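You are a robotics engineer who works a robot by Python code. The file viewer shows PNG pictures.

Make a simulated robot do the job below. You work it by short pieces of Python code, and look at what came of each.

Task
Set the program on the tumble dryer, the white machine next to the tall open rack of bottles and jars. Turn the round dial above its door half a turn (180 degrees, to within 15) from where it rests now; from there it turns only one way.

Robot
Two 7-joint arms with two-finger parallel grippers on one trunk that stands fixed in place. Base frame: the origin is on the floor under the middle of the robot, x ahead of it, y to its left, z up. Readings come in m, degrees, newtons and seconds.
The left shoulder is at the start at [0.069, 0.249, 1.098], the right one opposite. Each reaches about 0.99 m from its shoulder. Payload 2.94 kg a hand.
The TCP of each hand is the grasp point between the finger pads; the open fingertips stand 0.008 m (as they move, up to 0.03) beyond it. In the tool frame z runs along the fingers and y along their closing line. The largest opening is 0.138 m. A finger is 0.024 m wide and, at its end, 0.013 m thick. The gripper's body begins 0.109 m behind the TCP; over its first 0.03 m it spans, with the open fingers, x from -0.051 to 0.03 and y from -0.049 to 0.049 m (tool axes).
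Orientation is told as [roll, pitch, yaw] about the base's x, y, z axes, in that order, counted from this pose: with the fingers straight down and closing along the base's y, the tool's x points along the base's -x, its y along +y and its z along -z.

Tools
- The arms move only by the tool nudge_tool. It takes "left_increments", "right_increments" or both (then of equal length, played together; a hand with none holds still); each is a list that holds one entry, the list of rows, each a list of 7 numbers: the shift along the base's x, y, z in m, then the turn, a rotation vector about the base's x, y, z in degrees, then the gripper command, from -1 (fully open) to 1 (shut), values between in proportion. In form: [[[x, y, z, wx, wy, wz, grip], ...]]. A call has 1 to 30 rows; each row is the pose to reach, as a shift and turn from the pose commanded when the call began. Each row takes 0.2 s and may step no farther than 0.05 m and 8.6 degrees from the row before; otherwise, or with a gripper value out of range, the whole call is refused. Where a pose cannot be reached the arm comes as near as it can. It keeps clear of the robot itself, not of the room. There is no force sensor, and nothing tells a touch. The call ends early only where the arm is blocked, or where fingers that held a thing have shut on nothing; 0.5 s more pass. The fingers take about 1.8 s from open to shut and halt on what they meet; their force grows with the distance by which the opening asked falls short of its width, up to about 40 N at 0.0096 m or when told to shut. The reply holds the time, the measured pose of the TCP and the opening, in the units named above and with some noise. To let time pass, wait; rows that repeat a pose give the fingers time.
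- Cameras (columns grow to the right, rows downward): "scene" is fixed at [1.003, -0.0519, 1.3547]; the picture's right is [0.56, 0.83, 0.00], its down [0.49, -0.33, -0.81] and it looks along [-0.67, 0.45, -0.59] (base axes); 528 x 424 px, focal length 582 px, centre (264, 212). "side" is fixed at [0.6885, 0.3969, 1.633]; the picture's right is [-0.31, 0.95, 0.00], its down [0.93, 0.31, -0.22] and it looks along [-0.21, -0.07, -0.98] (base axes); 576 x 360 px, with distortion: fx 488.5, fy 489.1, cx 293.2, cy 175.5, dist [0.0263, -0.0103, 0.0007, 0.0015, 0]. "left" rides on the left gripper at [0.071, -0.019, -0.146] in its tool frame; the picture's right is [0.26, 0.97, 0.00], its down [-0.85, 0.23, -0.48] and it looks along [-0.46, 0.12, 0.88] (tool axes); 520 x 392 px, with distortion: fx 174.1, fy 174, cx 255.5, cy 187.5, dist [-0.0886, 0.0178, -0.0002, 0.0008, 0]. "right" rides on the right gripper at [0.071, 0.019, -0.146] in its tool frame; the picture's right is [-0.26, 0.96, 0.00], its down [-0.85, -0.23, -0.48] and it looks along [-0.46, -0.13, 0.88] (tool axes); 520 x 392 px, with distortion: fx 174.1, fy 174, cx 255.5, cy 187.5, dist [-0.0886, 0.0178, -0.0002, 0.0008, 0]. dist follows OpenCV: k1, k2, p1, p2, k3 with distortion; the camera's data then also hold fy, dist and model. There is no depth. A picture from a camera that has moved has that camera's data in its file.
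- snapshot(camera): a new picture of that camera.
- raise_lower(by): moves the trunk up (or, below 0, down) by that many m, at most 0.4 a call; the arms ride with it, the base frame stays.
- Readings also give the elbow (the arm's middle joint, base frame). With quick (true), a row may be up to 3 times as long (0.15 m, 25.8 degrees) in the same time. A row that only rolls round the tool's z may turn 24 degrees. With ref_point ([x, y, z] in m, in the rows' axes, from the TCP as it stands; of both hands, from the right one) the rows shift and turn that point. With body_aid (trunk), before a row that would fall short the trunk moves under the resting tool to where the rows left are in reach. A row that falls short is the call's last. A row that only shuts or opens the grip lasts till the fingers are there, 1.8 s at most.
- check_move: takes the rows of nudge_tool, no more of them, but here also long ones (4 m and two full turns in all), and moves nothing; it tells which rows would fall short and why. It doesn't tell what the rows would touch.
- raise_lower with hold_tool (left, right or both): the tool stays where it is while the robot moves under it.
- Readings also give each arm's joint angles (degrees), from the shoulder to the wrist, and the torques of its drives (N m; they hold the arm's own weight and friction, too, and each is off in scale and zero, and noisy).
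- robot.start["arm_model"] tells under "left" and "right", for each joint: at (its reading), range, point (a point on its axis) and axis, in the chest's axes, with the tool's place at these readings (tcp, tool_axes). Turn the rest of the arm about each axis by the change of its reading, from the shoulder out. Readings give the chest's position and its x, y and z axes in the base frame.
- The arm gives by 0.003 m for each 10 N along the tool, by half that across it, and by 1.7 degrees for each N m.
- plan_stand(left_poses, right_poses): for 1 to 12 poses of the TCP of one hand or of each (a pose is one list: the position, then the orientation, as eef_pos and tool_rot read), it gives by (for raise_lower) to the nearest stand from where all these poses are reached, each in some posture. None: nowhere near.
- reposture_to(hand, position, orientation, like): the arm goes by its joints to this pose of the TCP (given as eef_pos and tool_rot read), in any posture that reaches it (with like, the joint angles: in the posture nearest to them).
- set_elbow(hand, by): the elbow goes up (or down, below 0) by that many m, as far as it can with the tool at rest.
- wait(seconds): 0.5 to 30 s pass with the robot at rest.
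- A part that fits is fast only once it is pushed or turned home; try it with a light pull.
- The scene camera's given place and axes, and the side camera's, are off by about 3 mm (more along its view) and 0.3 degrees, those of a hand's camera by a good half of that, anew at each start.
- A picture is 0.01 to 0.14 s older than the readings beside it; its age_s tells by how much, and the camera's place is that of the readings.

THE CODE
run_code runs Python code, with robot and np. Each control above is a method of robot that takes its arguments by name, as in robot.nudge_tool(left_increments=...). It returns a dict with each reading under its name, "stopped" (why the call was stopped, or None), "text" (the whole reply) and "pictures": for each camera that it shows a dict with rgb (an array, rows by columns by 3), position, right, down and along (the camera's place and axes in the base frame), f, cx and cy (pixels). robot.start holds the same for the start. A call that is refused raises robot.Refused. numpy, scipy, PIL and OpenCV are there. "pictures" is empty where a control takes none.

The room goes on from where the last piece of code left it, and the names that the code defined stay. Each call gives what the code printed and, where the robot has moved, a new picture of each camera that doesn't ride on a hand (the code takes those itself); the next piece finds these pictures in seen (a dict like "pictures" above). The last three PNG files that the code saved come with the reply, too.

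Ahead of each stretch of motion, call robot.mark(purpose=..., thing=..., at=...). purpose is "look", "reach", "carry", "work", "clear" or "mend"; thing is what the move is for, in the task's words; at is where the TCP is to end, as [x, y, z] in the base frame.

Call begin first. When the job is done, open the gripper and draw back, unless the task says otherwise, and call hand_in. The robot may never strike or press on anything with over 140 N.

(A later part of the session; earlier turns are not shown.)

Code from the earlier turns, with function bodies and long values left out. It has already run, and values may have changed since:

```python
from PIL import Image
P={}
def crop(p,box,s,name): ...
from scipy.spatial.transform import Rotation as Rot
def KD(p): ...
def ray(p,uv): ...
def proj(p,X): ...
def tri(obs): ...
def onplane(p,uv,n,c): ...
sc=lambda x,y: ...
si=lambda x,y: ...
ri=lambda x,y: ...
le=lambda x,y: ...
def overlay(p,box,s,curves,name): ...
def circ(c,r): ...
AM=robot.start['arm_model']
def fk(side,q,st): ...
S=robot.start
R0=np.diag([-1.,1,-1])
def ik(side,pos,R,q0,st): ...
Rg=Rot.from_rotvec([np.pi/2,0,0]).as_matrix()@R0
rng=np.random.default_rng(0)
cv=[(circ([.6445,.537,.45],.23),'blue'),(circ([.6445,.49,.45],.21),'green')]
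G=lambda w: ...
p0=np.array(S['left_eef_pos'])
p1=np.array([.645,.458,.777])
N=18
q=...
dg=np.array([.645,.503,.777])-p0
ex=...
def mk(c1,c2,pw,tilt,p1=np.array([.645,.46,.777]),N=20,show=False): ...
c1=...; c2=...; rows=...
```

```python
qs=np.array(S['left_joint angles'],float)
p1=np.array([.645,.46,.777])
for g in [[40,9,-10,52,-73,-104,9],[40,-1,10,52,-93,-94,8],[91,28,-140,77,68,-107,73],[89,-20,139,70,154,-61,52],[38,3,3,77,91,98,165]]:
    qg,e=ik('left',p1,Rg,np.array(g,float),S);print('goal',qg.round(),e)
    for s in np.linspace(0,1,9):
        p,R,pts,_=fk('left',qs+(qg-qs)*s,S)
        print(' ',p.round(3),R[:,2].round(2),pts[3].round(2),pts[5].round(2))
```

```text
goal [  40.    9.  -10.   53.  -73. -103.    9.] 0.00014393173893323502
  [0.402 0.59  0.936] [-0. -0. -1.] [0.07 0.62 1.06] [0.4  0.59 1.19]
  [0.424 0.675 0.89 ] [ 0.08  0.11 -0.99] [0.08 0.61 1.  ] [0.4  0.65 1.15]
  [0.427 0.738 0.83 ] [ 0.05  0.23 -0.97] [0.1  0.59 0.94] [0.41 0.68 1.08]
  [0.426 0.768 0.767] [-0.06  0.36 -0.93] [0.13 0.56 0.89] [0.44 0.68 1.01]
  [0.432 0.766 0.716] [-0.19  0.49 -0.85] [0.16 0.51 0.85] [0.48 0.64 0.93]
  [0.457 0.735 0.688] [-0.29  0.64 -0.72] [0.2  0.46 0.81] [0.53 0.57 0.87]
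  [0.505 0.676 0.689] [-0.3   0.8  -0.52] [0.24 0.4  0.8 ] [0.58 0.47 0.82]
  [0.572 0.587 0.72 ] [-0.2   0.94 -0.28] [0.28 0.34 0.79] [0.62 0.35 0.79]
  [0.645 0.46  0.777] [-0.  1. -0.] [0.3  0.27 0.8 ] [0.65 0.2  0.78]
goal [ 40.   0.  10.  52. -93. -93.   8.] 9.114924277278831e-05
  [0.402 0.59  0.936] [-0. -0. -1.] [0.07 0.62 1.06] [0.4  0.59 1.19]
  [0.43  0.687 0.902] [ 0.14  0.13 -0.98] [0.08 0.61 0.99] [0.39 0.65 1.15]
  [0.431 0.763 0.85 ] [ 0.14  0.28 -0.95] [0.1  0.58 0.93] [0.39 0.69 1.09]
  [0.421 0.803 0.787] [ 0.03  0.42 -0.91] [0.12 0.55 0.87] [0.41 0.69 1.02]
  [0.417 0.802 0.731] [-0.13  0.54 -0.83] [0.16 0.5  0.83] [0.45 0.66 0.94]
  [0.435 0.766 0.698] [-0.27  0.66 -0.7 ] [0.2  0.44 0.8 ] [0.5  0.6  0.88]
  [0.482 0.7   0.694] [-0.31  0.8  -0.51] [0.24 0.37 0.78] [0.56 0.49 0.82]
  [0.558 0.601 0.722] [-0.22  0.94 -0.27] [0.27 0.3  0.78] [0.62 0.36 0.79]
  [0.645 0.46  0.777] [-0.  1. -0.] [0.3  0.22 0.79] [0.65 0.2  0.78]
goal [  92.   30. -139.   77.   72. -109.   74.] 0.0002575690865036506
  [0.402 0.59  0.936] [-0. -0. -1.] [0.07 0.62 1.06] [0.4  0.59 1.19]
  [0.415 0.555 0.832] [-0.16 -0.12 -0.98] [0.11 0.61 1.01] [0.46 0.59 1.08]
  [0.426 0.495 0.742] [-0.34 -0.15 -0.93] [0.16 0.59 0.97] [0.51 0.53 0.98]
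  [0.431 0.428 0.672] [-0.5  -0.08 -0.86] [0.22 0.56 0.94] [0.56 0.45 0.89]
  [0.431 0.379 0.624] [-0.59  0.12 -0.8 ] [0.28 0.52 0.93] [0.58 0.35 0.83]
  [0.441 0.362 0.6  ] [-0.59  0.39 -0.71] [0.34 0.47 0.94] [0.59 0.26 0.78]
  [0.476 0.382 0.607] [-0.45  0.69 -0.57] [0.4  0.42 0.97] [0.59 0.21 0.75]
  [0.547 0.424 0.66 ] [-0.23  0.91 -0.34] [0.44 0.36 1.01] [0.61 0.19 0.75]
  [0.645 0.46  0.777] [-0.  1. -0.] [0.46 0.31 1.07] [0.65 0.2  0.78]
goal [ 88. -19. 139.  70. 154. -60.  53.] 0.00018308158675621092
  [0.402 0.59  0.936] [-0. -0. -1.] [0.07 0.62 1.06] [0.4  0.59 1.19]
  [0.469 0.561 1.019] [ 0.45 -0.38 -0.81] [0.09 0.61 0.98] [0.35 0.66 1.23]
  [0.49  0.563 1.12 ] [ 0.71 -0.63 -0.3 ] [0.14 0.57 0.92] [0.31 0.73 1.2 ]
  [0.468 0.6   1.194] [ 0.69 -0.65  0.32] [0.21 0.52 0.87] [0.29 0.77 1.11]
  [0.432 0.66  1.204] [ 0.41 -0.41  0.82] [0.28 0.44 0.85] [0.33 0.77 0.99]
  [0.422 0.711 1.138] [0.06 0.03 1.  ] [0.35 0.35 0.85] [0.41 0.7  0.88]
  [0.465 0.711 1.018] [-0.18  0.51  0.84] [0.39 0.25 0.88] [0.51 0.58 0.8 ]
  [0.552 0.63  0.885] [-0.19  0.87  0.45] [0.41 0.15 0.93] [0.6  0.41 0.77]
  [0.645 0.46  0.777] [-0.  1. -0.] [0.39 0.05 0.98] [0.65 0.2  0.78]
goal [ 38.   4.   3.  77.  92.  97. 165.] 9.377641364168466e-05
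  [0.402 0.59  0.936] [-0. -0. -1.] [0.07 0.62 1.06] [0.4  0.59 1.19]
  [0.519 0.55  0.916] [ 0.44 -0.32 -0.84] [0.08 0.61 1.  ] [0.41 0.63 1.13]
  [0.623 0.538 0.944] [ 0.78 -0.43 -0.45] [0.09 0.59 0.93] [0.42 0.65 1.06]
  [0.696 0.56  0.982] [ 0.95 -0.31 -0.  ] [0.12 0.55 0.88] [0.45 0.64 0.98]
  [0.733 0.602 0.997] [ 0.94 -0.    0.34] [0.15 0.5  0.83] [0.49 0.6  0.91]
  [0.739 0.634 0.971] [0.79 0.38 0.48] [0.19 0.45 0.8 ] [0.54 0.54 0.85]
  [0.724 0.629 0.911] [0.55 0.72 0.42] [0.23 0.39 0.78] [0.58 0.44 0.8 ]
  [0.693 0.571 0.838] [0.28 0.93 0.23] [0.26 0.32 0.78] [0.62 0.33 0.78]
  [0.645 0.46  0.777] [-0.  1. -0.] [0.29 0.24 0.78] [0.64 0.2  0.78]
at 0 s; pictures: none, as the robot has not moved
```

```python
def mk(c1,c2,s0,p1=np.array([.645,.46,.777]),N=26,show=False):
    rows=[];q=qs.copy();mc=1;m2=0
    for i in range(1,N+1):
        u=i/N;s=u*u*(3-2*u)*.6+.4*u
        p=(1-s)**3*p0+3*(1-s)**2*s*np.array(c1)+3*(1-s)*s*s*np.array(c2)+s**3*p1
        w=.138+(.08-.138)*min(1,s*1.5)
        v=np.clip((u-s0)/(1-s0),0,1);a=v*v*(3-2*v)*.7+.3*v
        r=Rot.from_rotvec([np.pi/2*a,0,0])
        rows.append([*map(float,p-p0),*np.degrees(r.as_rotvec()).tolist(),G(w)])
        R=r.as_matrix()@R0
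        pts=[p+R@np.array([0,sg*(w/2+.015),.028]) for sg in(1,-1)]+[p+R@np.array([0,sg*(w/2+.04),-.04]) for sg in(1,-1)]
        cl=min(min(np.hypot(max(.533-t[1],0),max(t[2]-.855,0)),np.hypot(max(.51-t[1],0),max(t[2]-.805,0))) for t in pts)
        if u<.85: mc=min(mc,cl)
        q,e=ik('left',p,R,q,S);m2=max(m2,q[1])
        if show: print(p.round(3),round(90*a),round(cl,3),q.round(),round(e,2),fk('left',q,S)[2][[3,5]].round(2).tolist())
    return rows,mc,m2
for c1,c2,s0 in [([.46,.45,.92],[.62,.35,.78],0),([.46,.45,.92],[.62,.35,.78],.15),([.46,.45,.92],[.62,.35,.78],.3),([.46,.45,.92],[.62,.35,.78],.42),([.50,.46,.92],[.64,.35,.78],.15),([.50,.46,.92],[.64,.35,.78],.3),([.50,.46,.92],[.64,.35,.78],.42)]:
    rows,mc,m2=mk(c1,c2,s0)
    print(c1,c2,s0,round(mc,3),round(m2),robot.check_move(left_increments=[rows+[ex[0],ex[2],ex[4],ex[5]]])['text'])
```

```text
[0.46, 0.45, 0.92] [0.62, 0.35, 0.78] 0 0.036 96 left hand would fall short: row 13, 14, 15, 16, 17, 18, 19, 20, 21, 22, 23, 24, 25, 26, 27, 28, 29, 30 (row 13: joint 1, 2 at its end (1 is at the shoulder); short by 0.009 m and 2.0 degrees; another posture of the arm reaches the last pose; with body_aid the robot looks for a place from which the rows are in reach)
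[0.46, 0.45, 0.92] [0.62, 0.35, 0.78] 0.15 0.022 92 left hand would fall short: row 14, 15, 16, 17, 18, 19, 20, 21, 22, 23, 24, 25, 26, 27, 28, 29, 30 (row 14: joint 1, 2 at its end (1 is at the shoulder); short by 0.009 m and 2.0 degrees; another posture of the arm reaches the last pose; with body_aid the robot looks for a place from which the rows are in reach)
[0.46, 0.45, 0.92] [0.62, 0.35, 0.78] 0.3 0.008 89 left hand would fall short: row 15, 16, 17, 18, 19, 20, 21, 22, 23, 24, 25, 26, 27, 28, 29, 30 (row 15: joint 1, 2 at its end (1 is at the shoulder); short by 0.005 m and 1.0 degrees; another posture of the arm reaches the last pose; with body_aid the robot looks for a place from which the rows are in reach)
[0.46, 0.45, 0.92] [0.62, 0.35, 0.78] 0.42 0.001 89 left hand would fall short: row 17, 18, 19, 20, 21, 22, 23, 24, 25, 26, 27, 28, 29, 30 (row 17: joint 1, 2 at its end (1 is at the shoulder); short by 0.018 m and 8.0 degrees; another posture of the arm reaches the last pose; with body_aid the robot looks for a place from which the rows are in reach)
[0.5, 0.46, 0.92] [0.64, 0.35, 0.78] 0.15 0.021 91 left hand would fall short: row 14, 15, 16, 17, 18, 19, 20, 21, 22, 23, 24, 25, 26, 27, 28, 29, 30 (row 14: joint 1, 2 at its end (1 is at the shoulder); short by 0.015 m and 4.0 degrees; another posture of the arm reaches the last pose; with body_aid the robot looks for a place from which the rows are in reach)
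[0.5, 0.46, 0.92] [0.64, 0.35, 0.78] 0.3 0.007 89 left hand would fall short: row 15, 16, 17, 18, 19, 20, 21, 22, 23, 24, 25, 26, 27, 28, 29, 30 (row 15: joint 1, 2 at its end (1 is at the shoulder); short by 0.011 m and 3.0 degrees; another posture of the arm reaches the last pose; with body_aid the robot looks for a place from which the rows are in reach)
[0.5, 0.46, 0.92] [0.64, 0.35, 0.78] 0.42 0.001 89 left hand would fall short: row 16, 17, 18, 19, 20, 21, 22, 23, 24, 25, 26, 27, 28, 29, 30 (row 16: joint 1, 2 at its end (1 is at the shoulder); short by 0.008 m and 3.0 degrees; another posture of the arm reaches the last pose; with body_aid the robot looks for a place from which the rows are in reach)
at 0 s; pictures: scene, side
```

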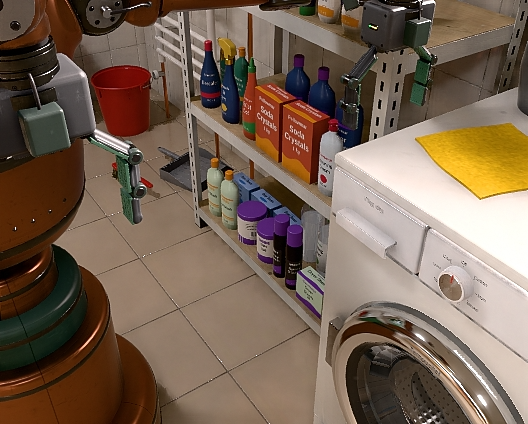

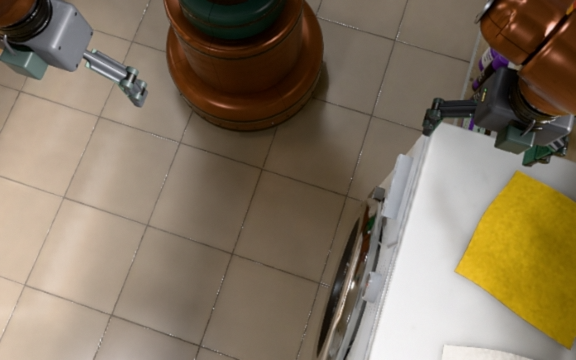

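```python
import time
def bez(a,b,c,d,s): return (1-s)**3*np.array(a)+3*(1-s)**2*s*np.array(b)+3*(1-s)*s*s*np.array(c)+s**3*np.array(d)
def mk(c1,c2,r1,r2,N,p1=np.array([.645,.46,.777]),r3=[90,0,0],show=False):
    rows=[];q=qs.copy();mc=1;L=0;A=0;pp=p0;rp=Rot.identity();ok=True
    for i in range(1,N+1):
        u=i/N;s=u*u*(3-2*u)*.4+.6*u
        p=bez(p0,c1,c2,p1,s);rv=bez([0,0,0],r1,r2,r3,s)
        w=.138+(.08-.138)*min(1,s*1.5)
        r=Rot.from_rotvec(np.radians(rv))
        dl=np.linalg.norm(p-pp);da=np.degrees((r*rp.inv()).magnitude());L+=dl;A+=da;pp=p;rp=r
        ok&=dl<.049 and da<8.5
        rows.append([*map(float,p-p0),*map(float,rv),G(w)])
        R=r.as_matrix()@R0
        pts=[p+R@np.array([0,sg*(w/2+.015),.028]) for sg in(1,-1)]+[p+R@np.array([0,sg*(w/2+.04),-.04]) for sg in(1,-1)]
        cl=min(min(np.hypot(max(.533-t[1],0),max(t[2]-.855,0)),np.hypot(max(.512-t[1],0),max(t[2]-.805,0))+.01) for t in pts)
        mc=min(mc,cl)
        if show:
            q,e=ik('left',p,R,q,S);print(p.round(3),rv.round(),round(cl,3),q.round(),round(e,2),fk('left',q,S)[2][[3,5]].round(2).tolist())
    return rows,mc,L,A,ok
def mkN(*a,**k):
    for N in range(12,27):
        o=mk(*a,N,**k)
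        if o[-1]: return o
    return None
tail=[ex[0],ex[2],ex[4],ex[5]]
t0=time.time()
print('straight',robot.check_move(left_increments=[[[*map(float,p1-p0),90,0,0,-1]]+tail])['text'],time.time()-t0)
for N in [11,15,20]:
    print('straight',N,robot.check_move(left_increments=[[[*map(float,(p1-p0)*i/N),90*i/N,0,0,-1] for i in range(1,N+1)]+tail])['text'][-220:])
res=[]
while time.time()-t0<45:
    c1=rng.uniform([.42,.42,.89],[.62,.6,.97]).round(3);c2=rng.uniform([.55,.33,.76],[.75,.47,.92]).round(3)
    r1=rng.uniform([-20,-70,-40],[50,20,50]).round();r2=rng.uniform([20,-60,-40],[90,20,40]).round()
    o=mkN(c1,c2,r1,r2)
    if o is None or o[1]<.028: continue
    t=robot.check_move(left_increments=[o[0]+tail])['text']
    res.append((c1,c2,r1,r2,o,t))
    print(c1,c2,r1,r2,len(o[0]),np.round(o[1:4],3),t[t.find('(')+1:][:50])
```

```text
straight left hand would fall short: row 5 (row 5: the arm is stretched; short by 0.001 m and 308.0 degrees; another posture of the arm reaches the last pose; with body_aid the robot looks for a place from which the rows are in reach) 1.2091591358184814
straight 11 nd would fall short: row 15 (row 15: the arm is stretched; short by 0.001 m and 308.0 degrees; another posture of the arm reaches the last pose; with body_aid the robot looks for a place from which the rows are in reach)
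straight 15 nd would fall short: row 19 (row 19: the arm is stretched; short by 0.001 m and 308.0 degrees; another posture of the arm reaches the last pose; with body_aid the robot looks for a place from which the rows are in reach)
straight 20 nd would fall short: row 24 (row 24: the arm is stretched; short by 0.001 m and 308.0 degrees; another posture of the arm reaches the last pose; with body_aid the robot looks for a place from which the rows are in reach)
[0.516 0.519 0.913] [0.641 0.336 0.89 ] [44. -2.  5.] [ 79. -60.  13.] 17 [  0.034   0.388 111.007] row 9: joint 1, 2 at its end (1 is at the shoulder
[0.573 0.479 0.959] [0.55  0.418 0.808] [ 24. -47. -21.] [ 64. -20. -25.] 15 [  0.034   0.355 112.291] row 9: joint 1, 2 at its end (1 is at the shoulder
[0.597 0.579 0.934] [0.691 0.393 0.888] [ 38.  -1. -18.] [22. -7. -7.] 17 [ 0.033  0.396 92.798] row 10: joint 1, 2 at its end (1 is at the shoulde
[0.599 0.575 0.933] [0.625 0.43  0.873] [28.  6. 12.] [ 56. -19.  31.] 13 [ 0.032  0.361 98.261] row 7: joint 1, 2 at its end (1 is at the shoulder
[0.608 0.519 0.964] [0.617 0.437 0.882] [ 19. -54.  -5.] [40. 17. 12.] 16 [  0.031   0.37  107.087] row 10: joint 1, 2 at its end (1 is at the shoulde
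[0.602 0.473 0.924] [0.663 0.38  0.833] [ 22. -67.  -9.] [ 20. -21.   9.] 19 [  0.028   0.382 119.753] row 23: the arm is stretched; short by 0.001 m and
[0.439 0.464 0.954] [0.718 0.384 0.89 ] [-1. -6.  9.] [ 51.  -7. -39.] 17 [ 0.034  0.411 98.255] row 11: joint 1, 2 at its end (1 is at the shoulde
[0.452 0.473 0.944] [0.691 0.425 0.883] [-14. -60.  37.] [ 45. -15.   0.] 21 [  0.034   0.379 127.503] row 25: the arm is stretched; short by 0.001 m and
[0.568 0.516 0.956] [0.663 0.347 0.863] [-8.  4. 21.] [ 86. -10. -22.] 21 [ 0.034  0.4   98.742] row 11: joint 1, 2 at its end (1 is at the shoulde
[0.531 0.559 0.947] [0.618 0.422 0.91 ] [ 28. -37.  42.] [ 78.   8. -31.] 18 [  0.034   0.362 107.566] row 10: joint 1, 2 at its end (1 is at the shoulde
[0.436 0.489 0.903] [0.626 0.332 0.892] [ 15. -31.  14.] [ 80. -37. -19.] 17 [  0.034   0.395 109.866] row 10: joint 1, 2 at its end (1 is at the shoulde
[0.596 0.511 0.92 ] [0.601 0.373 0.85 ] [ 36. -30. -36.] [ 33. -53. -13.] 19 [  0.034   0.367 117.266] row 13: joint 1, 2 at its end (1 is at the shoulde
[0.557 0.526 0.943] [0.641 0.345 0.807] [ 16. -25. -18.] [ 78. -25.  28.] 17 [  0.034   0.38  104.924] row 9: joint 1, 2 at its end (1 is at the shoulder
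[0.54  0.447 0.919] [0.722 0.396 0.814] [4. 4. 1.] [ 86. -35.  21.] 19 [  0.034   0.391 100.579] row 10: joint 1, 2 at its end (1 is at the shoulde
[0.477 0.558 0.891] [0.576 0.366 0.899] [  3. -26. -30.] [ 60. -52. -29.] 17 [  0.034   0.357 122.363] row 21: the arm is stretched; short by 0.002 m and
[0.58  0.464 0.895] [0.67  0.351 0.768] [ 38. -34.  38.] [ 72. -44. -33.] 16 [  0.029   0.388 117.962] row 8: joint 1, 2 at its end (1 is at the shoulder
[0.454 0.509 0.919] [0.716 0.396 0.849] [ 7. -2. 22.] [68.  2. -8.] 17 [ 0.034  0.374 94.176] row 9: joint 1, 2 at its end (1 is at the shoulder
[0.427 0.444 0.957] [0.687 0.467 0.881] [ 22. -21. -39.] [ 75. -29. -31.] 16 [  0.034   0.381 114.641] row 10: joint 1, 2 at its end (1 is at the shoulde
[0.529 0.487 0.938] [0.553 0.353 0.846] [ 23. -63.  17.] [ 79. -37.   2.] 18 [  0.034   0.376 123.205] row 10: joint 1, 2 at its end (1 is at the shoulde
[0.601 0.547 0.907] [0.743 0.378 0.892] [12.  1. 43.] [ 83.   4. -14.] 18 [  0.034   0.42  101.174] row 8: joint 1, 2 at its end (1 is at the shoulder
[0.543 0.588 0.895] [0.659 0.361 0.872] [ 37. -48.  37.] [ 32. -22. -29.] 16 [  0.03    0.372 114.211] row 10: joint 1, 2 at its end (1 is at the shoulde
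[0.482 0.487 0.946] [0.613 0.404 0.864] [ 35. -44. -35.] [ 37. -16.  30.] 15 [  0.034   0.36  110.687] row 10: joint 1, 2 at its end (1 is at the shoulde
[0.561 0.545 0.925] [0.717 0.375 0.86 ] [ 18. -64.  -9.] [59. 18. 23.] 17 [  0.034   0.395 112.816] row 21: the arm is stretched; short by 0.001 m and
at 0 s; pictures: scene, side
```

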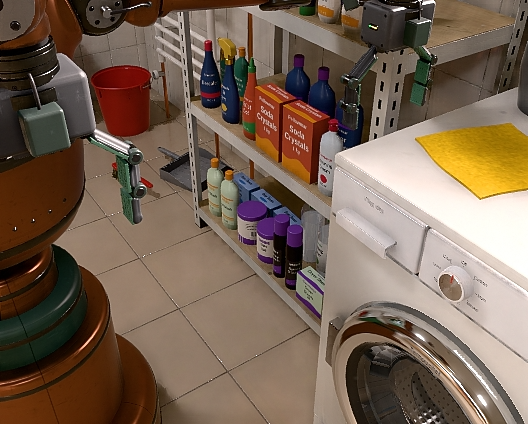

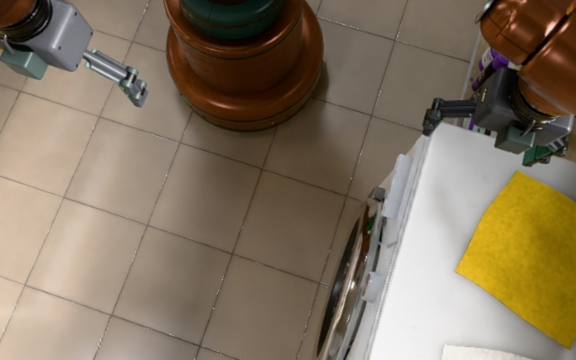

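```python
def exr(a): return [*map(float,dg),*np.degrees((Rot.from_rotvec([0,np.radians(a),0])*Rot.from_rotvec([np.pi/2,0,0])).as_rotvec()).tolist(),G(.08)]
tail=[exr(0),exr(60),exr(120),exr(179)]
c1=[.51,.53,.92];c2=[.63,.41,.865]
for r1,r2 in [([10,-20,-5],[50,-10,-5]),([10,-30,-5],[50,-15,-5]),([10,-40,-5],[50,-20,-5]),([5,-50,-10],[50,-25,-5]),([0,-40,-10],[45,-25,-5]),([0,-30,-10],[45,-20,-5]),([0,-20,-10],[45,-15,-5])]:
    o=mkN(c1,c2,r1,r2)
    t=robot.check_move(left_increments=[o[0]+tail])['text']
    print(r1,r2,len(o[0]),np.round(o[1:4],3),t[t.find('(')+1:][:80])
o=mkN(c1,c2,[0,-40,-10],[45,-25,-5])
mk(c1,c2,[0,-40,-10],[45,-25,-5],len(o[0]),show=True)
print(robot.check_move(left_increments=[o[0]+[exr(a) for a in (0,-60,-90,-105,-120,-140,-160,-175)]])['text'])
```

```text
[10, -20, -5] [50, -10, -5] 16 [ 0.031  0.348 95.272] row 10: joint 1, 2 at its end (1 is at the shoulder); short by 0.01 m and 3.0 de
[10, -30, -5] [50, -15, -5] 16 [  0.031   0.348 100.02 ] row 10: joint 1, 2 at its end (1 is at the shoulder); short by 0.005 m and 2.0 d
[10, -40, -5] [50, -20, -5] 16 [  0.031   0.348 105.69 ] row 11: joint 1, 2 at its end (1 is at the shoulder); short by 0.024 m and 9.0 d
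[5, -50, -10] [50, -25, -5] 17 [  0.031   0.348 113.641] every row is in reach
[0, -40, -10] [45, -25, -5] 18 [  0.027   0.348 110.221] every row is in reach
[0, -30, -10] [45, -20, -5] 17 [  0.027   0.348 104.135] every row is in reach
[0, -20, -10] [45, -15, -5] 17 [ 0.027  0.348 98.807] row 11: joint 1, 2 at its end (1 is at the shoulder); short by 0.008 m and 3.0 d
[0.415 0.585 0.934] [ 0. -4. -1.] 0.051 [  -7.   80.   37.  119.   91. -109.   22.] 0.0 [[0.07, 0.62, 1.05], [0.4, 0.58, 1.19]]
[0.429 0.576 0.931] [ 1. -9. -2.] 0.05 [  -7.   79.   37.  122.   88. -106.   22.] 0.0 [[0.07, 0.62, 1.04], [0.39, 0.57, 1.19]]
[0.445 0.565 0.928] [  2. -13.  -3.] 0.049 [  -7.   77.   35.  125.   84. -103.   22.] 0.0 [[0.07, 0.62, 1.03], [0.39, 0.56, 1.18]]
[0.463 0.553 0.923] [  4. -17.  -4.] 0.048 [ -6.  77.  32. 128.  79. -99.  24.] 0.0 [[0.07, 0.62, 1.03], [0.39, 0.54, 1.17]]
[0.481 0.54  0.917] [  7. -20.  -5.] 0.047 [ -4.  78.  27. 130.  73. -95.  26.] 0.0 [[0.07, 0.62, 1.03], [0.39, 0.51, 1.16]]
[0.501 0.526 0.911] [ 11. -22.  -5.] 0.045 [ -1.  79.  20. 132.  67. -92.  30.] 0.0 [[0.09, 0.62, 1.03], [0.4, 0.48, 1.14]]
[0.521 0.511 0.903] [ 16. -24.  -6.] 0.043 [  5.  81.   9. 134.  59. -91.  36.] 0.0 [[0.11, 0.62, 1.04], [0.41, 0.45, 1.13]]
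[0.54  0.497 0.894] [ 22. -25.  -6.] 0.04 [ 15.  80.  -6. 134.  50. -95.  40.] 0.0 [[0.15, 0.61, 1.03], [0.43, 0.41, 1.11]]
[0.559 0.484 0.883] [ 28. -24.  -6.] 0.036 [  26.   75.  -19.  133.   41. -102.   42.] 0.0 [[0.19, 0.6, 1.01], [0.45, 0.37, 1.09]]
[0.576 0.472 0.872] [ 35. -23.  -5.] 0.031 [  34.   70.  -30.  130.   32. -109.   42.] 0.0 [[0.23, 0.58, 0.99], [0.47, 0.33, 1.06]]
[0.592 0.462 0.86 ] [ 43. -21.  -5.] 0.027 [  41.   66.  -41.  125.   26. -115.   43.] 0.0 [[0.26, 0.55, 0.98], [0.5, 0.3, 1.03]]
[0.606 0.455 0.848] [ 50. -19.  -4.] 0.029 [  58.   68.  -65.  120.   31. -115.   55.] 0.01 [[0.31, 0.54, 1.03], [0.53, 0.26, 1.0]]
[0.617 0.45  0.835] [ 58. -16.  -3.] 0.033 [  73.   65.  -87.  115.   38. -115.   64.] 0.01 [[0.35, 0.51, 1.07], [0.55, 0.24, 0.96]]
[0.627 0.448 0.822] [ 65. -12.  -3.] 0.037 [  83.   59. -103.  108.   45. -115.   70.] 0.0 [[0.39, 0.47, 1.09], [0.58, 0.22, 0.92]]
[0.634 0.449 0.81 ] [73. -9. -2.] 0.041 [  87.   52. -113.  100.   51. -115.   73.] 0.0 [[0.42, 0.43, 1.1], [0.6, 0.21, 0.88]]
[0.639 0.451 0.798] [79. -6. -1.] 0.044 [  89.   45. -120.   92.   56. -115.   74.] 0.0 [[0.44, 0.39, 1.09], [0.62, 0.2, 0.84]]
[0.643 0.455 0.787] [85. -3. -1.] 0.044 [  89.   39. -126.   84.   60. -115.   73.] 0.0 [[0.45, 0.36, 1.07], [0.63, 0.2, 0.81]]
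[0.645 0.46  0.777] [90.  0.  0.] 0.034 [  87.   34. -130.   76.   63. -115.   71.] 0.0 [[0.45, 0.34, 1.05], [0.65, 0.2, 0.78]]
left hand would fall short: row 23, 24, 25, 26 (row 23: joint 6, 7 at its end (1 is at the shoulder); short by 0.002 m and 17.0 degrees; another posture of the arm reaches the last pose; with body_aid the robot looks for a place from which the rows are in reach)
at 0 s; pictures: scene, side
```

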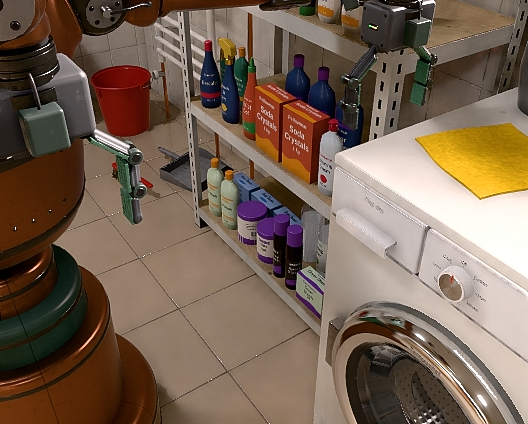

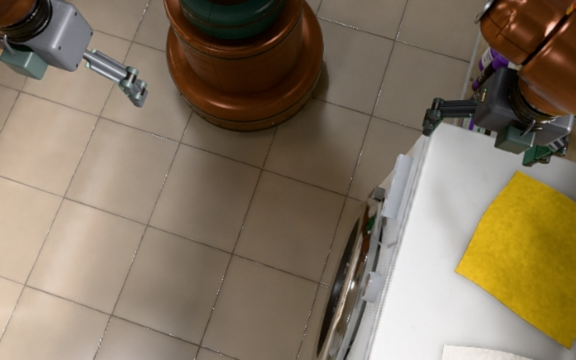

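```python
o=mkN([.51,.525,.922],[.63,.40,.865],[-2,-46,-12],[45,-28,-6])
t=robot.check_move(left_increments=[o[0]+tail])['text'];print(len(o[0]),o[1:],t)
def rd(r):
    print(r['stopped'],r['time'],r['left_eef_pos'],r['left_tool_rot'],r['left_grip_width'],'\n q',r['left_joint angles'],'\n tq',r['left_joint torques'],r['left_elbow'],r['chest position'])
if t.startswith('every row'):
    robot.mark(purpose='reach',thing='round dial of the tumble dryer',at=[.645,.46,.777])
    r=robot.nudge_tool(left_increments=[o[0]]);print(r['text'])
    L1=robot.snapshot(camera='left')['pictures']['left']
    cv=[(circ([.6445,.514,.777],.024),'blue'),(circ([.6445,.535,.777],.025),'green')]
    overlay(L1,(0,0,520,392),2,cv,'a.png')
```

```text
18 (np.float64(0.030168035727165775), np.float64(0.352527098543438), np.float64(115.05056653966413), np.True_) every row is in reach
time: 4.7
left_eef_pos: [0.6459, 0.4583, 0.7769]
left_tool_rot: [90.0, 0.2, 0.3]
left_grip_width: 0.0801
left_joint angles: [87.4, 33.9, -130.2, 76.4, 64.1, -115.1, 71.6]
left_joint torques: [33.11, 5.7, 2.9, -2.65, -1.5, -1.74, -0.4]
left_elbow: [0.4551, 0.335, 1.0528]
right_eef_pos: [0.5093, 0.0373, 0.9914]
right_tool_rot: [0.1, 0.1, -0.1]
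right_grip_width: 0.1379
right_joint angles: [99.6, 33.9, -60.1, 88.8, -84.6, 103.9, -103.0]
right_joint torques: [21.42, 7.85, 13.7, -1.07, 0.9, -0.05, -0.11]
right_elbow: [0.4651, -0.2957, 1.163]
left joints allow a turn about the tool's z of: [240.0, -100.0]
trunk travel left (down, up): [-0.271, 0.463]
chest position: [0.0518, -0.0005, 1.1001]
chest axes: [[0.9893, 0.0, -0.1461], [0.0, 1.0, -0.0001], [0.1461, 0.0001, 0.9893]]
at 5 s; pictures: scene, side, a.png
```

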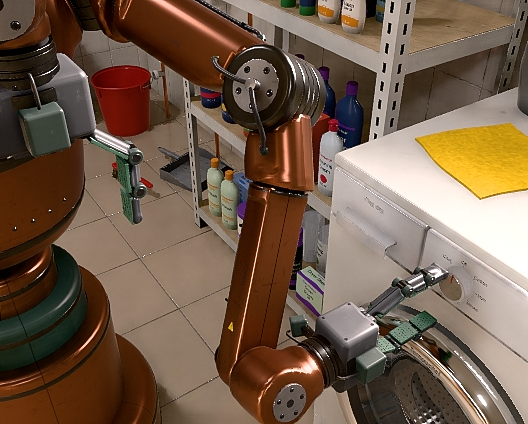

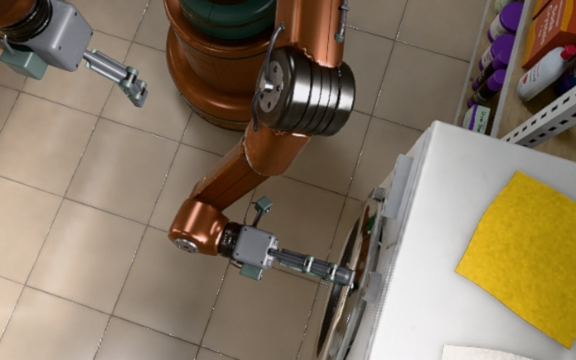

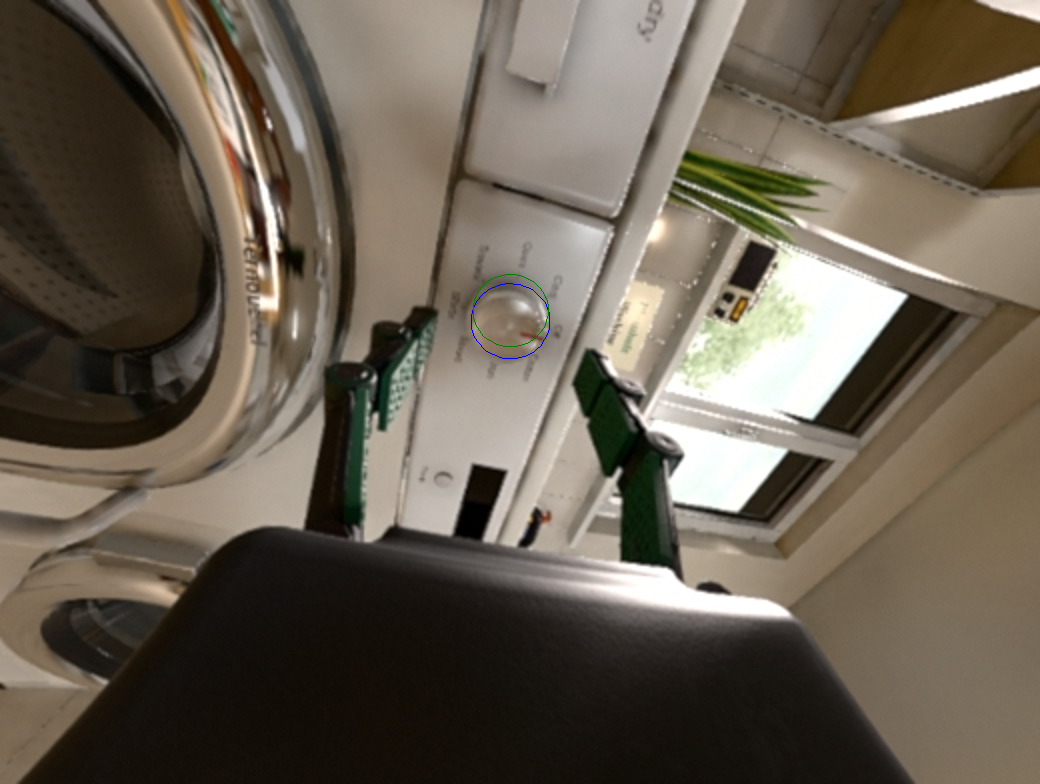

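```python
def avg(cam,n=4):
    ps=[robot.snapshot(camera=cam)['pictures'][cam] for _ in range(n)]
    p=dict(ps[0]);p['rgb']=np.mean([q['rgb'] for q in ps],0).round().astype(np.uint8)
    for k in ['position','right','down','along']: p[k]=np.mean([q[k] for q in ps],0)
    return p
L1=avg('left');Si1=avg('side');Sc1=avg('scene');R1=avg('right')
def two(p,box,s,cv,name):
    a=overlay(p,box,s,[],None);b=overlay(p,box,s,cv,None)
    im=Image.new('RGB',(a.width*2,a.height));im.paste(a,(0,0));im.paste(b,(a.width,0));im.save(name)
two(L1,(215,115,295,200),9,cv,'a.png')
tp=np.array(r['left_eef_pos'])
def tipbox(tp,w,e,sg): return np.array([tp+[x,e,sg*(w/2+z)] for x,z in [(-.012,0),(.012,0),(.012,.013),(-.012,.013),(-.012,0)]])
cv2_=cv+[(tipbox(tp,.08,.024,1),'red'),(tipbox(tp,.08,.024,-1),'yellow')]
two(Si1,(325,250,395,320),10,cv2_,'b.png')
two(Sc1,(400,245,490,345),8,cv2_,'c.png')
```

```text
at 5 s; pictures: a.png, b.png, c.png
```

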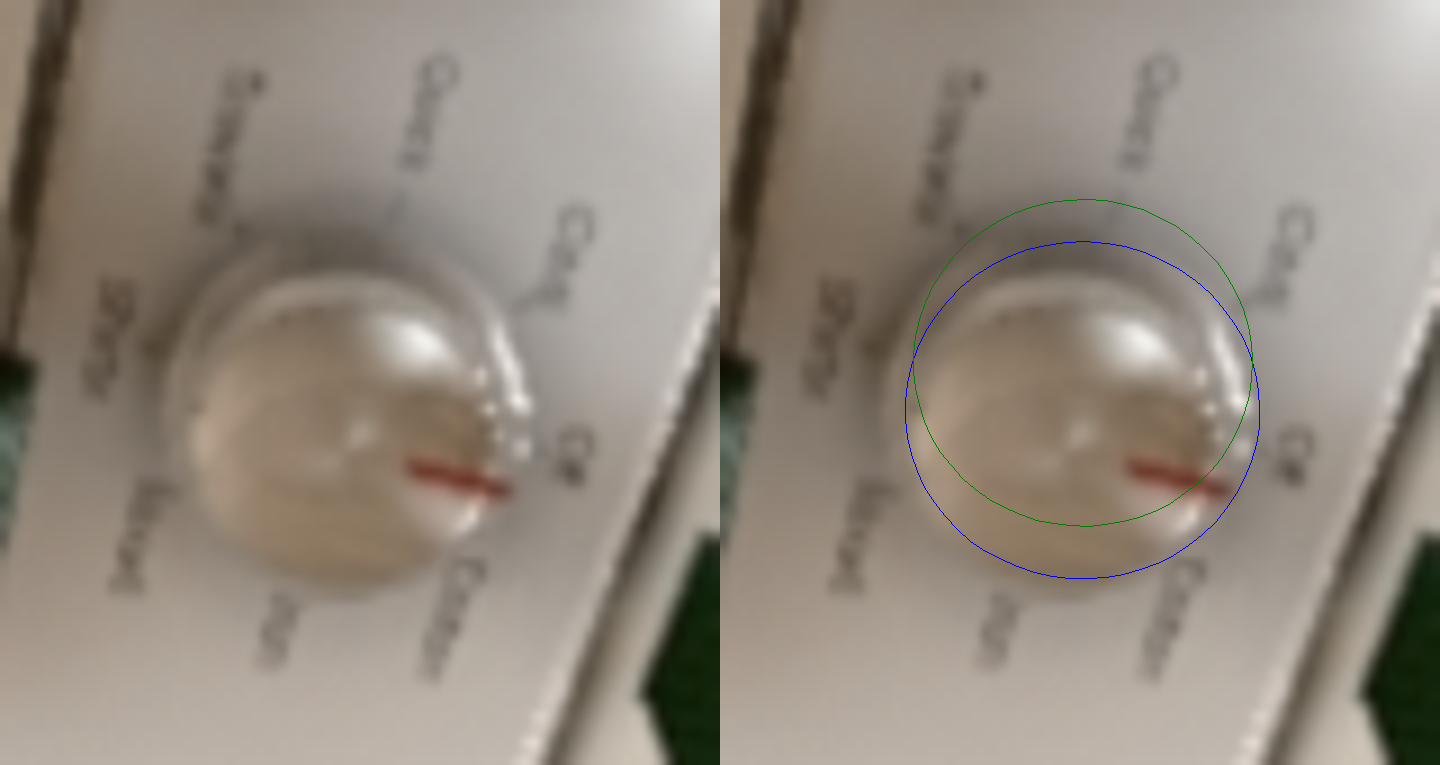

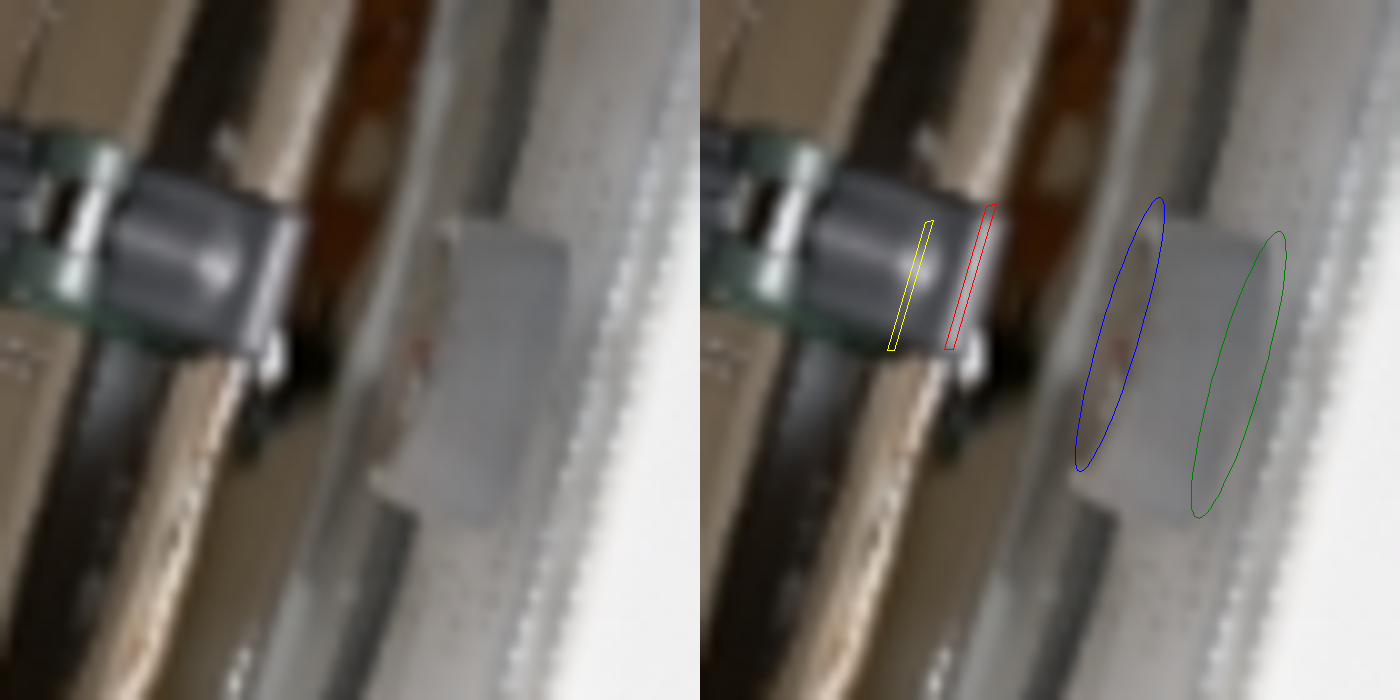

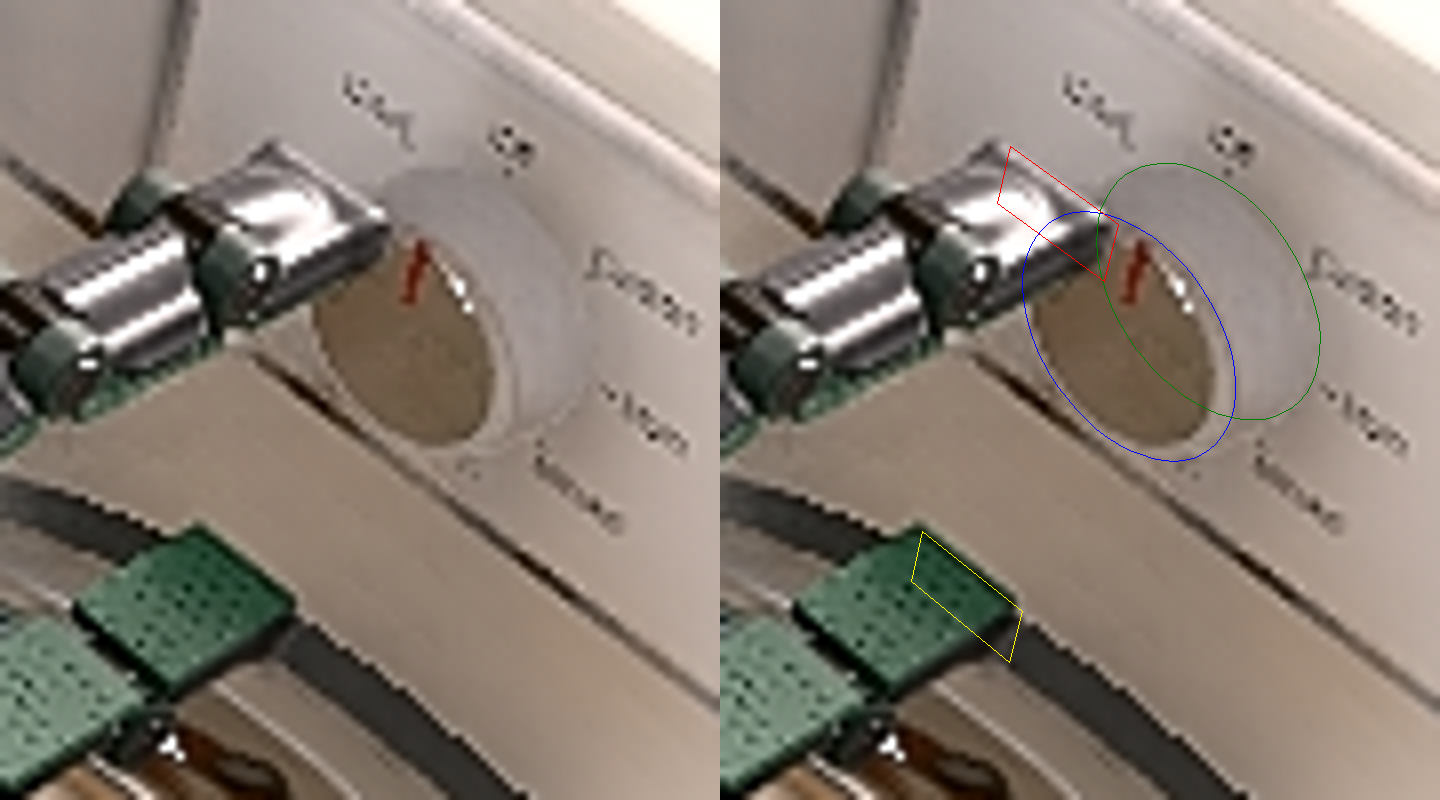

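```python
l1=lambda x,y:(215+x/9-.5,115+y/9-.5)
for y in [.511,.513,.515]: print(onplane(L1,l1(345,447),[0,1,0],y))
print('mark',onplane(L1,l1(405,465),[0,1,0],.513),onplane(L1,l1(512,492),[0,1,0],.513))
print('base edges',onplane(L1,l1(165,400),[0,1,0],.53),onplane(L1,l1(535,420),[0,1,0],.53))
print(tri([(P['scene'],sc(405,460)),(P['right'],ri(381,472)),(P['side'],si(178,778)),(L1,l1(345,447))]))
print(tri([(P['scene'],sc(424,364)),(P['side'],si(186,773)),(P['right'],ri(513,502)),(L1,l1(512,492))]))
s1=lambda x,y:(325+x/10-.5,250+y/10-.5)
print('side dial',[onplane(Si1,s1(*q),[0,0,1],.776) for q in [(450,215),(570,240),(372,485),(490,530)]])
print('side tip',[onplane(Si1,s1(*q),[0,0,1],.828) for q in [(303,213),(258,362)]])
two(L1,(180,135,330,245),5,[(tipbox(tp,.08,.024,1),'red'),(tipbox(tp,.08,.024,-1),'yellow')],'a.png')
print([robot.snapshot(camera='left').get('left_eef_pos') for _ in range(4)])
```

```text
[0.648  0.511  0.7755]
[0.6487 0.513  0.7757]
[0.6495 0.515  0.7758]
mark [0.6491 0.513  0.7842] [0.6491 0.513  0.7995]
base edges [0.6547 0.53   0.7499] [0.6437 0.53   0.8028]
(array([0.6465, 0.5136, 0.7767]), [array([1.075 , 0.6562]), array([-1.7548,  1.3242]), array([ 0.757 , -1.1471]), array([ 1.2806, -1.5916])])
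(array([0.6461, 0.5122, 0.8003]), [array([0.9746, 0.5992]), array([ 0.5022, -0.7053]), array([-1.7489,  1.1943]), array([ 1.3291, -1.803 ])])
side dial [array([0.6238, 0.5136, 0.776 ]), array([0.6213, 0.5342, 0.776 ]), array([0.671 , 0.5135, 0.776 ]), array([0.6718, 0.5345, 0.776 ])]
side tip [array([0.6349, 0.4839, 0.828 ]), array([0.6595, 0.4837, 0.828 ])]
[None, None, None, None]
at 5 s; pictures: a.png
```

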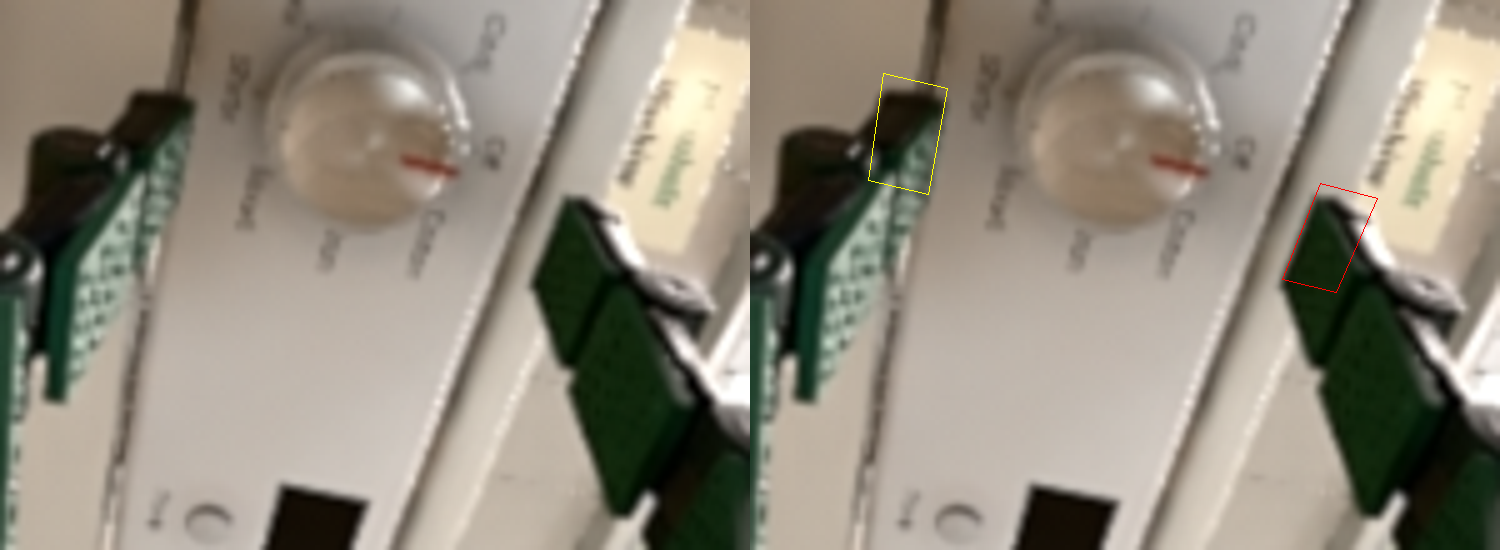

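```python
robot.mark(purpose='reach',thing='round dial of the tumble dryer',at=[.646,.501,.776])
d=np.array([.0007,.041,-.0008])
rows=[[*map(float,d*s),0,0,0,G(w)] for s,w in [(.2,.076),(.5,.072),(.8,.068),(1,.064),(1,.045)]]
r=robot.nudge_tool(left_increments=[rows]);rd(r)
L2=avg('left');Si2=avg('side');Sc2=avg('scene')
overlay(L2,(195,115,315,225),8,[],'a.png');overlay(Si2,(325,250,395,320),10,[],'b.png');overlay(Sc2,(400,235,500,335),8,[],'c.png')
```

```text
None 6.6 [0.646, 0.5015, 0.7761] [90.0, 0.2, 0.3] 0.0509 
 q [86.5, 37.5, -131.5, 76.1, 61.1, -112.0, 70.3] 
 tq [31.81, 5.82, 2.66, -2.47, -1.12, -1.43, -0.32] [0.4501, 0.3594, 1.051] [0.0516, -0.0006, 1.1001]
at 7 s; pictures: scene, side, a.png, b.png, c.png
```

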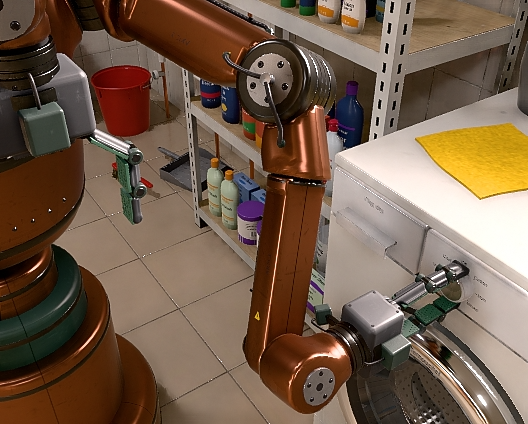

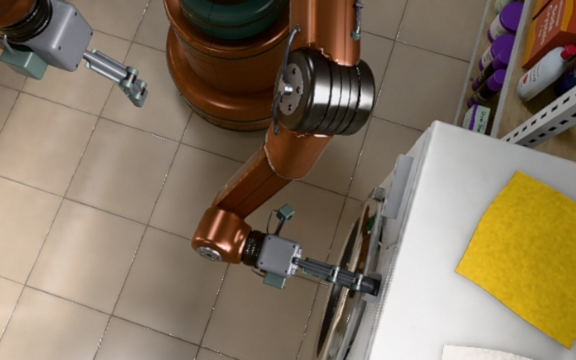

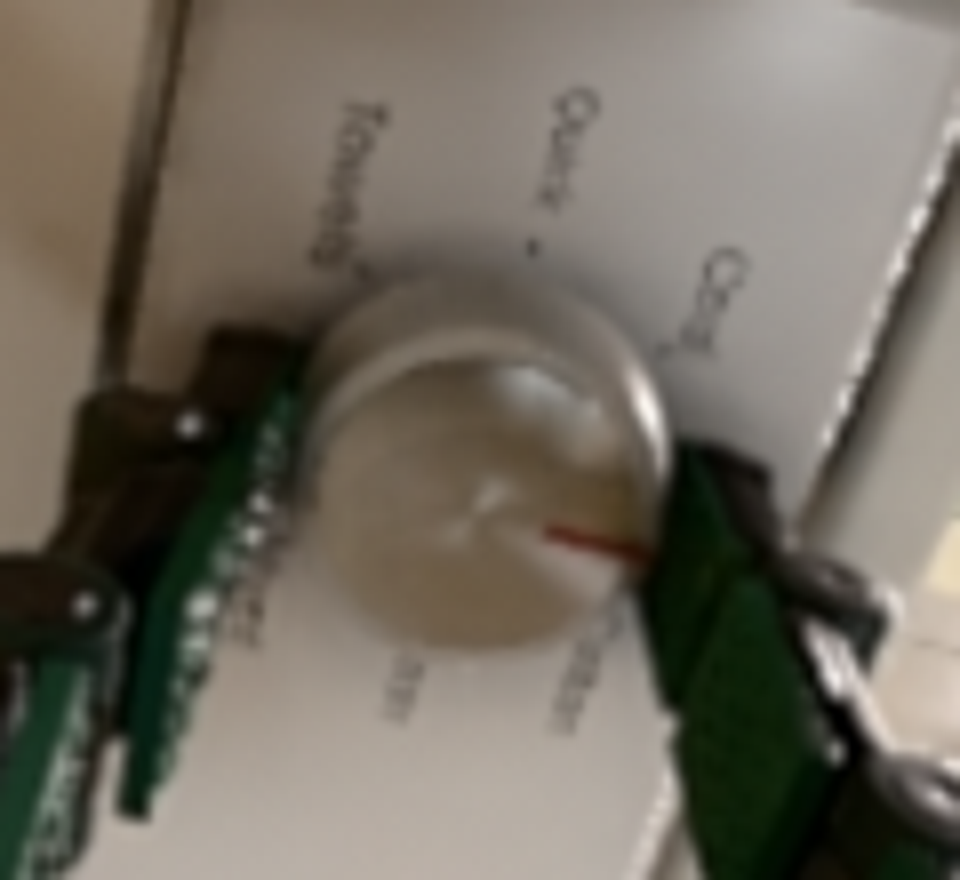

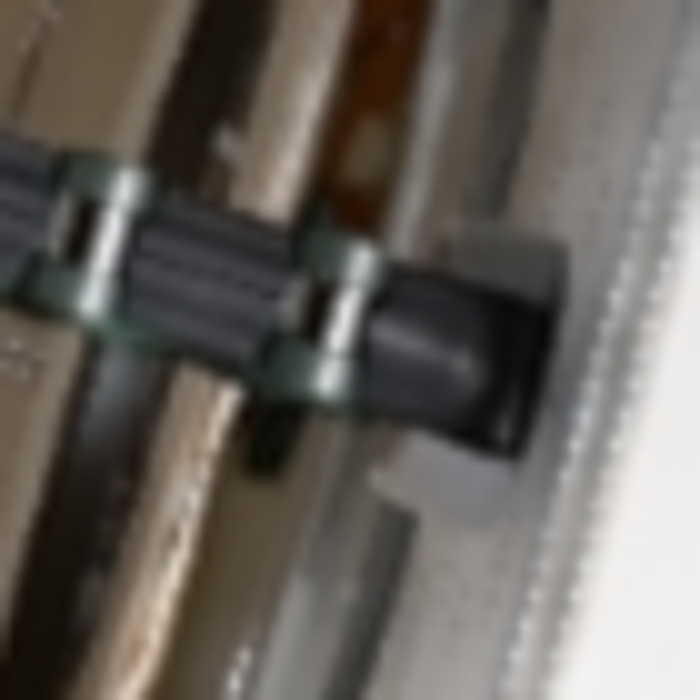

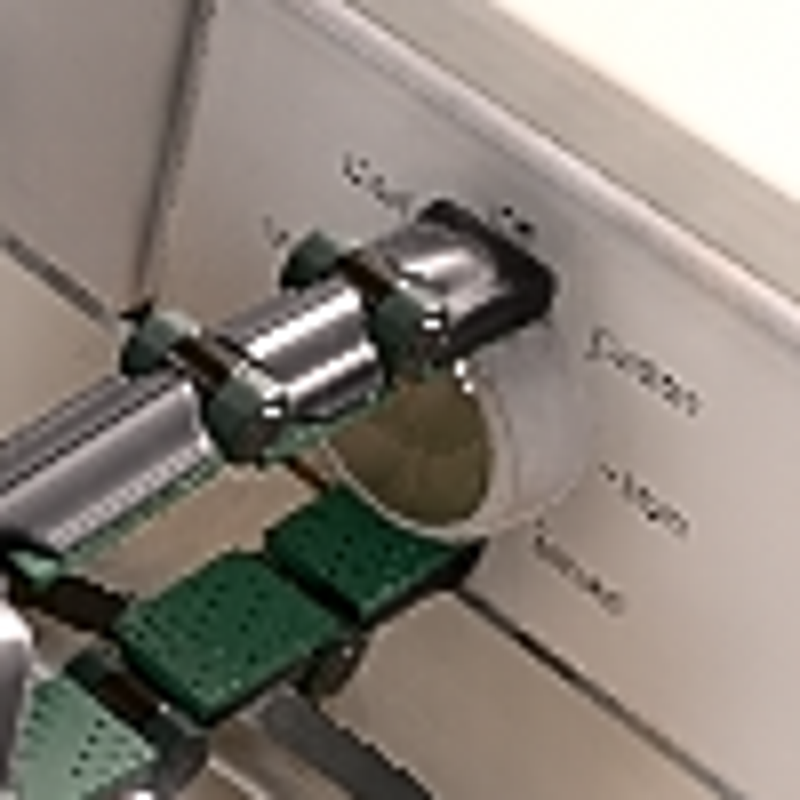

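```python
def markang(p,C=np.array([.6465,.513,.776])):
    uv=proj(p,C)[0];x0,y0=int(uv[0])-28,int(uv[1])-28
    im=p['rgb'][y0:y0+57,x0:x0+57].astype(float)
    red=(im[...,0]-im[...,1])/(im[...,0]+im[...,1]+1)
    pts=[];ws=[]
    for y,x in zip(*np.nonzero(red>.17)):
        X=onplane(p,(x+x0,y+y0),[0,1,0],.513)
        if np.linalg.norm(X-C)<.027: pts.append(X[[0,2]]);ws.append(red[y,x]-.15)
    if len(pts)<3: return None
    pts=np.array(pts);m=np.average(pts,0,ws);v=np.linalg.eigh(np.cov(pts.T,aweights=ws))[1][:,1]
    e=m-C[[0,2]];v*=np.sign(v@e)
    return dict(n=len(pts),by_centre=np.degrees(np.arctan2(*e)).round(1),by_line=np.degrees(np.arctan2(*v)).round(1),px=proj(p,[m[0],.513,m[1]])[0].round(1))
print(markang(L1),markang(L2))
robot.mark(purpose='work',thing='round dial of the tumble dryer',at=[.646,.501,.776])
r=robot.nudge_tool(left_increments=[[[0,0,0,0,a,0,G(.045)] for a in (4,8,12)]]);rd(r)
L3=avg('left');print(markang(L3))
overlay(L3,(195,115,315,225),8,[],'a.png')
```

```text
{'n': 24, 'by_centre': np.float64(9.8), 'by_line': np.float64(0.7), 'px': array([265. , 167.6])} {'n': 36, 'by_centre': np.float64(7.7), 'by_line': np.float64(1.8), 'px': array([270.8, 182.8])}
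None 8.4 [0.646, 0.5013, 0.776] [90.0, 12.2, 0.1] 0.0509 
 q [87.8, 36.7, -133.9, 76.6, 63.3, -110.7, 59.1] 
 tq [36.23, 6.66, 2.12, -3.76, -1.75, -2.37, -0.38] [0.4504, 0.3504, 1.0549] [0.0519, -0.0003, 1.0997]
{'n': 37, 'by_centre': np.float64(17.8), 'by_line': np.float64(12.1), 'px': array([269.9, 182.8])}
at 8 s; pictures: scene, side, a.png
```

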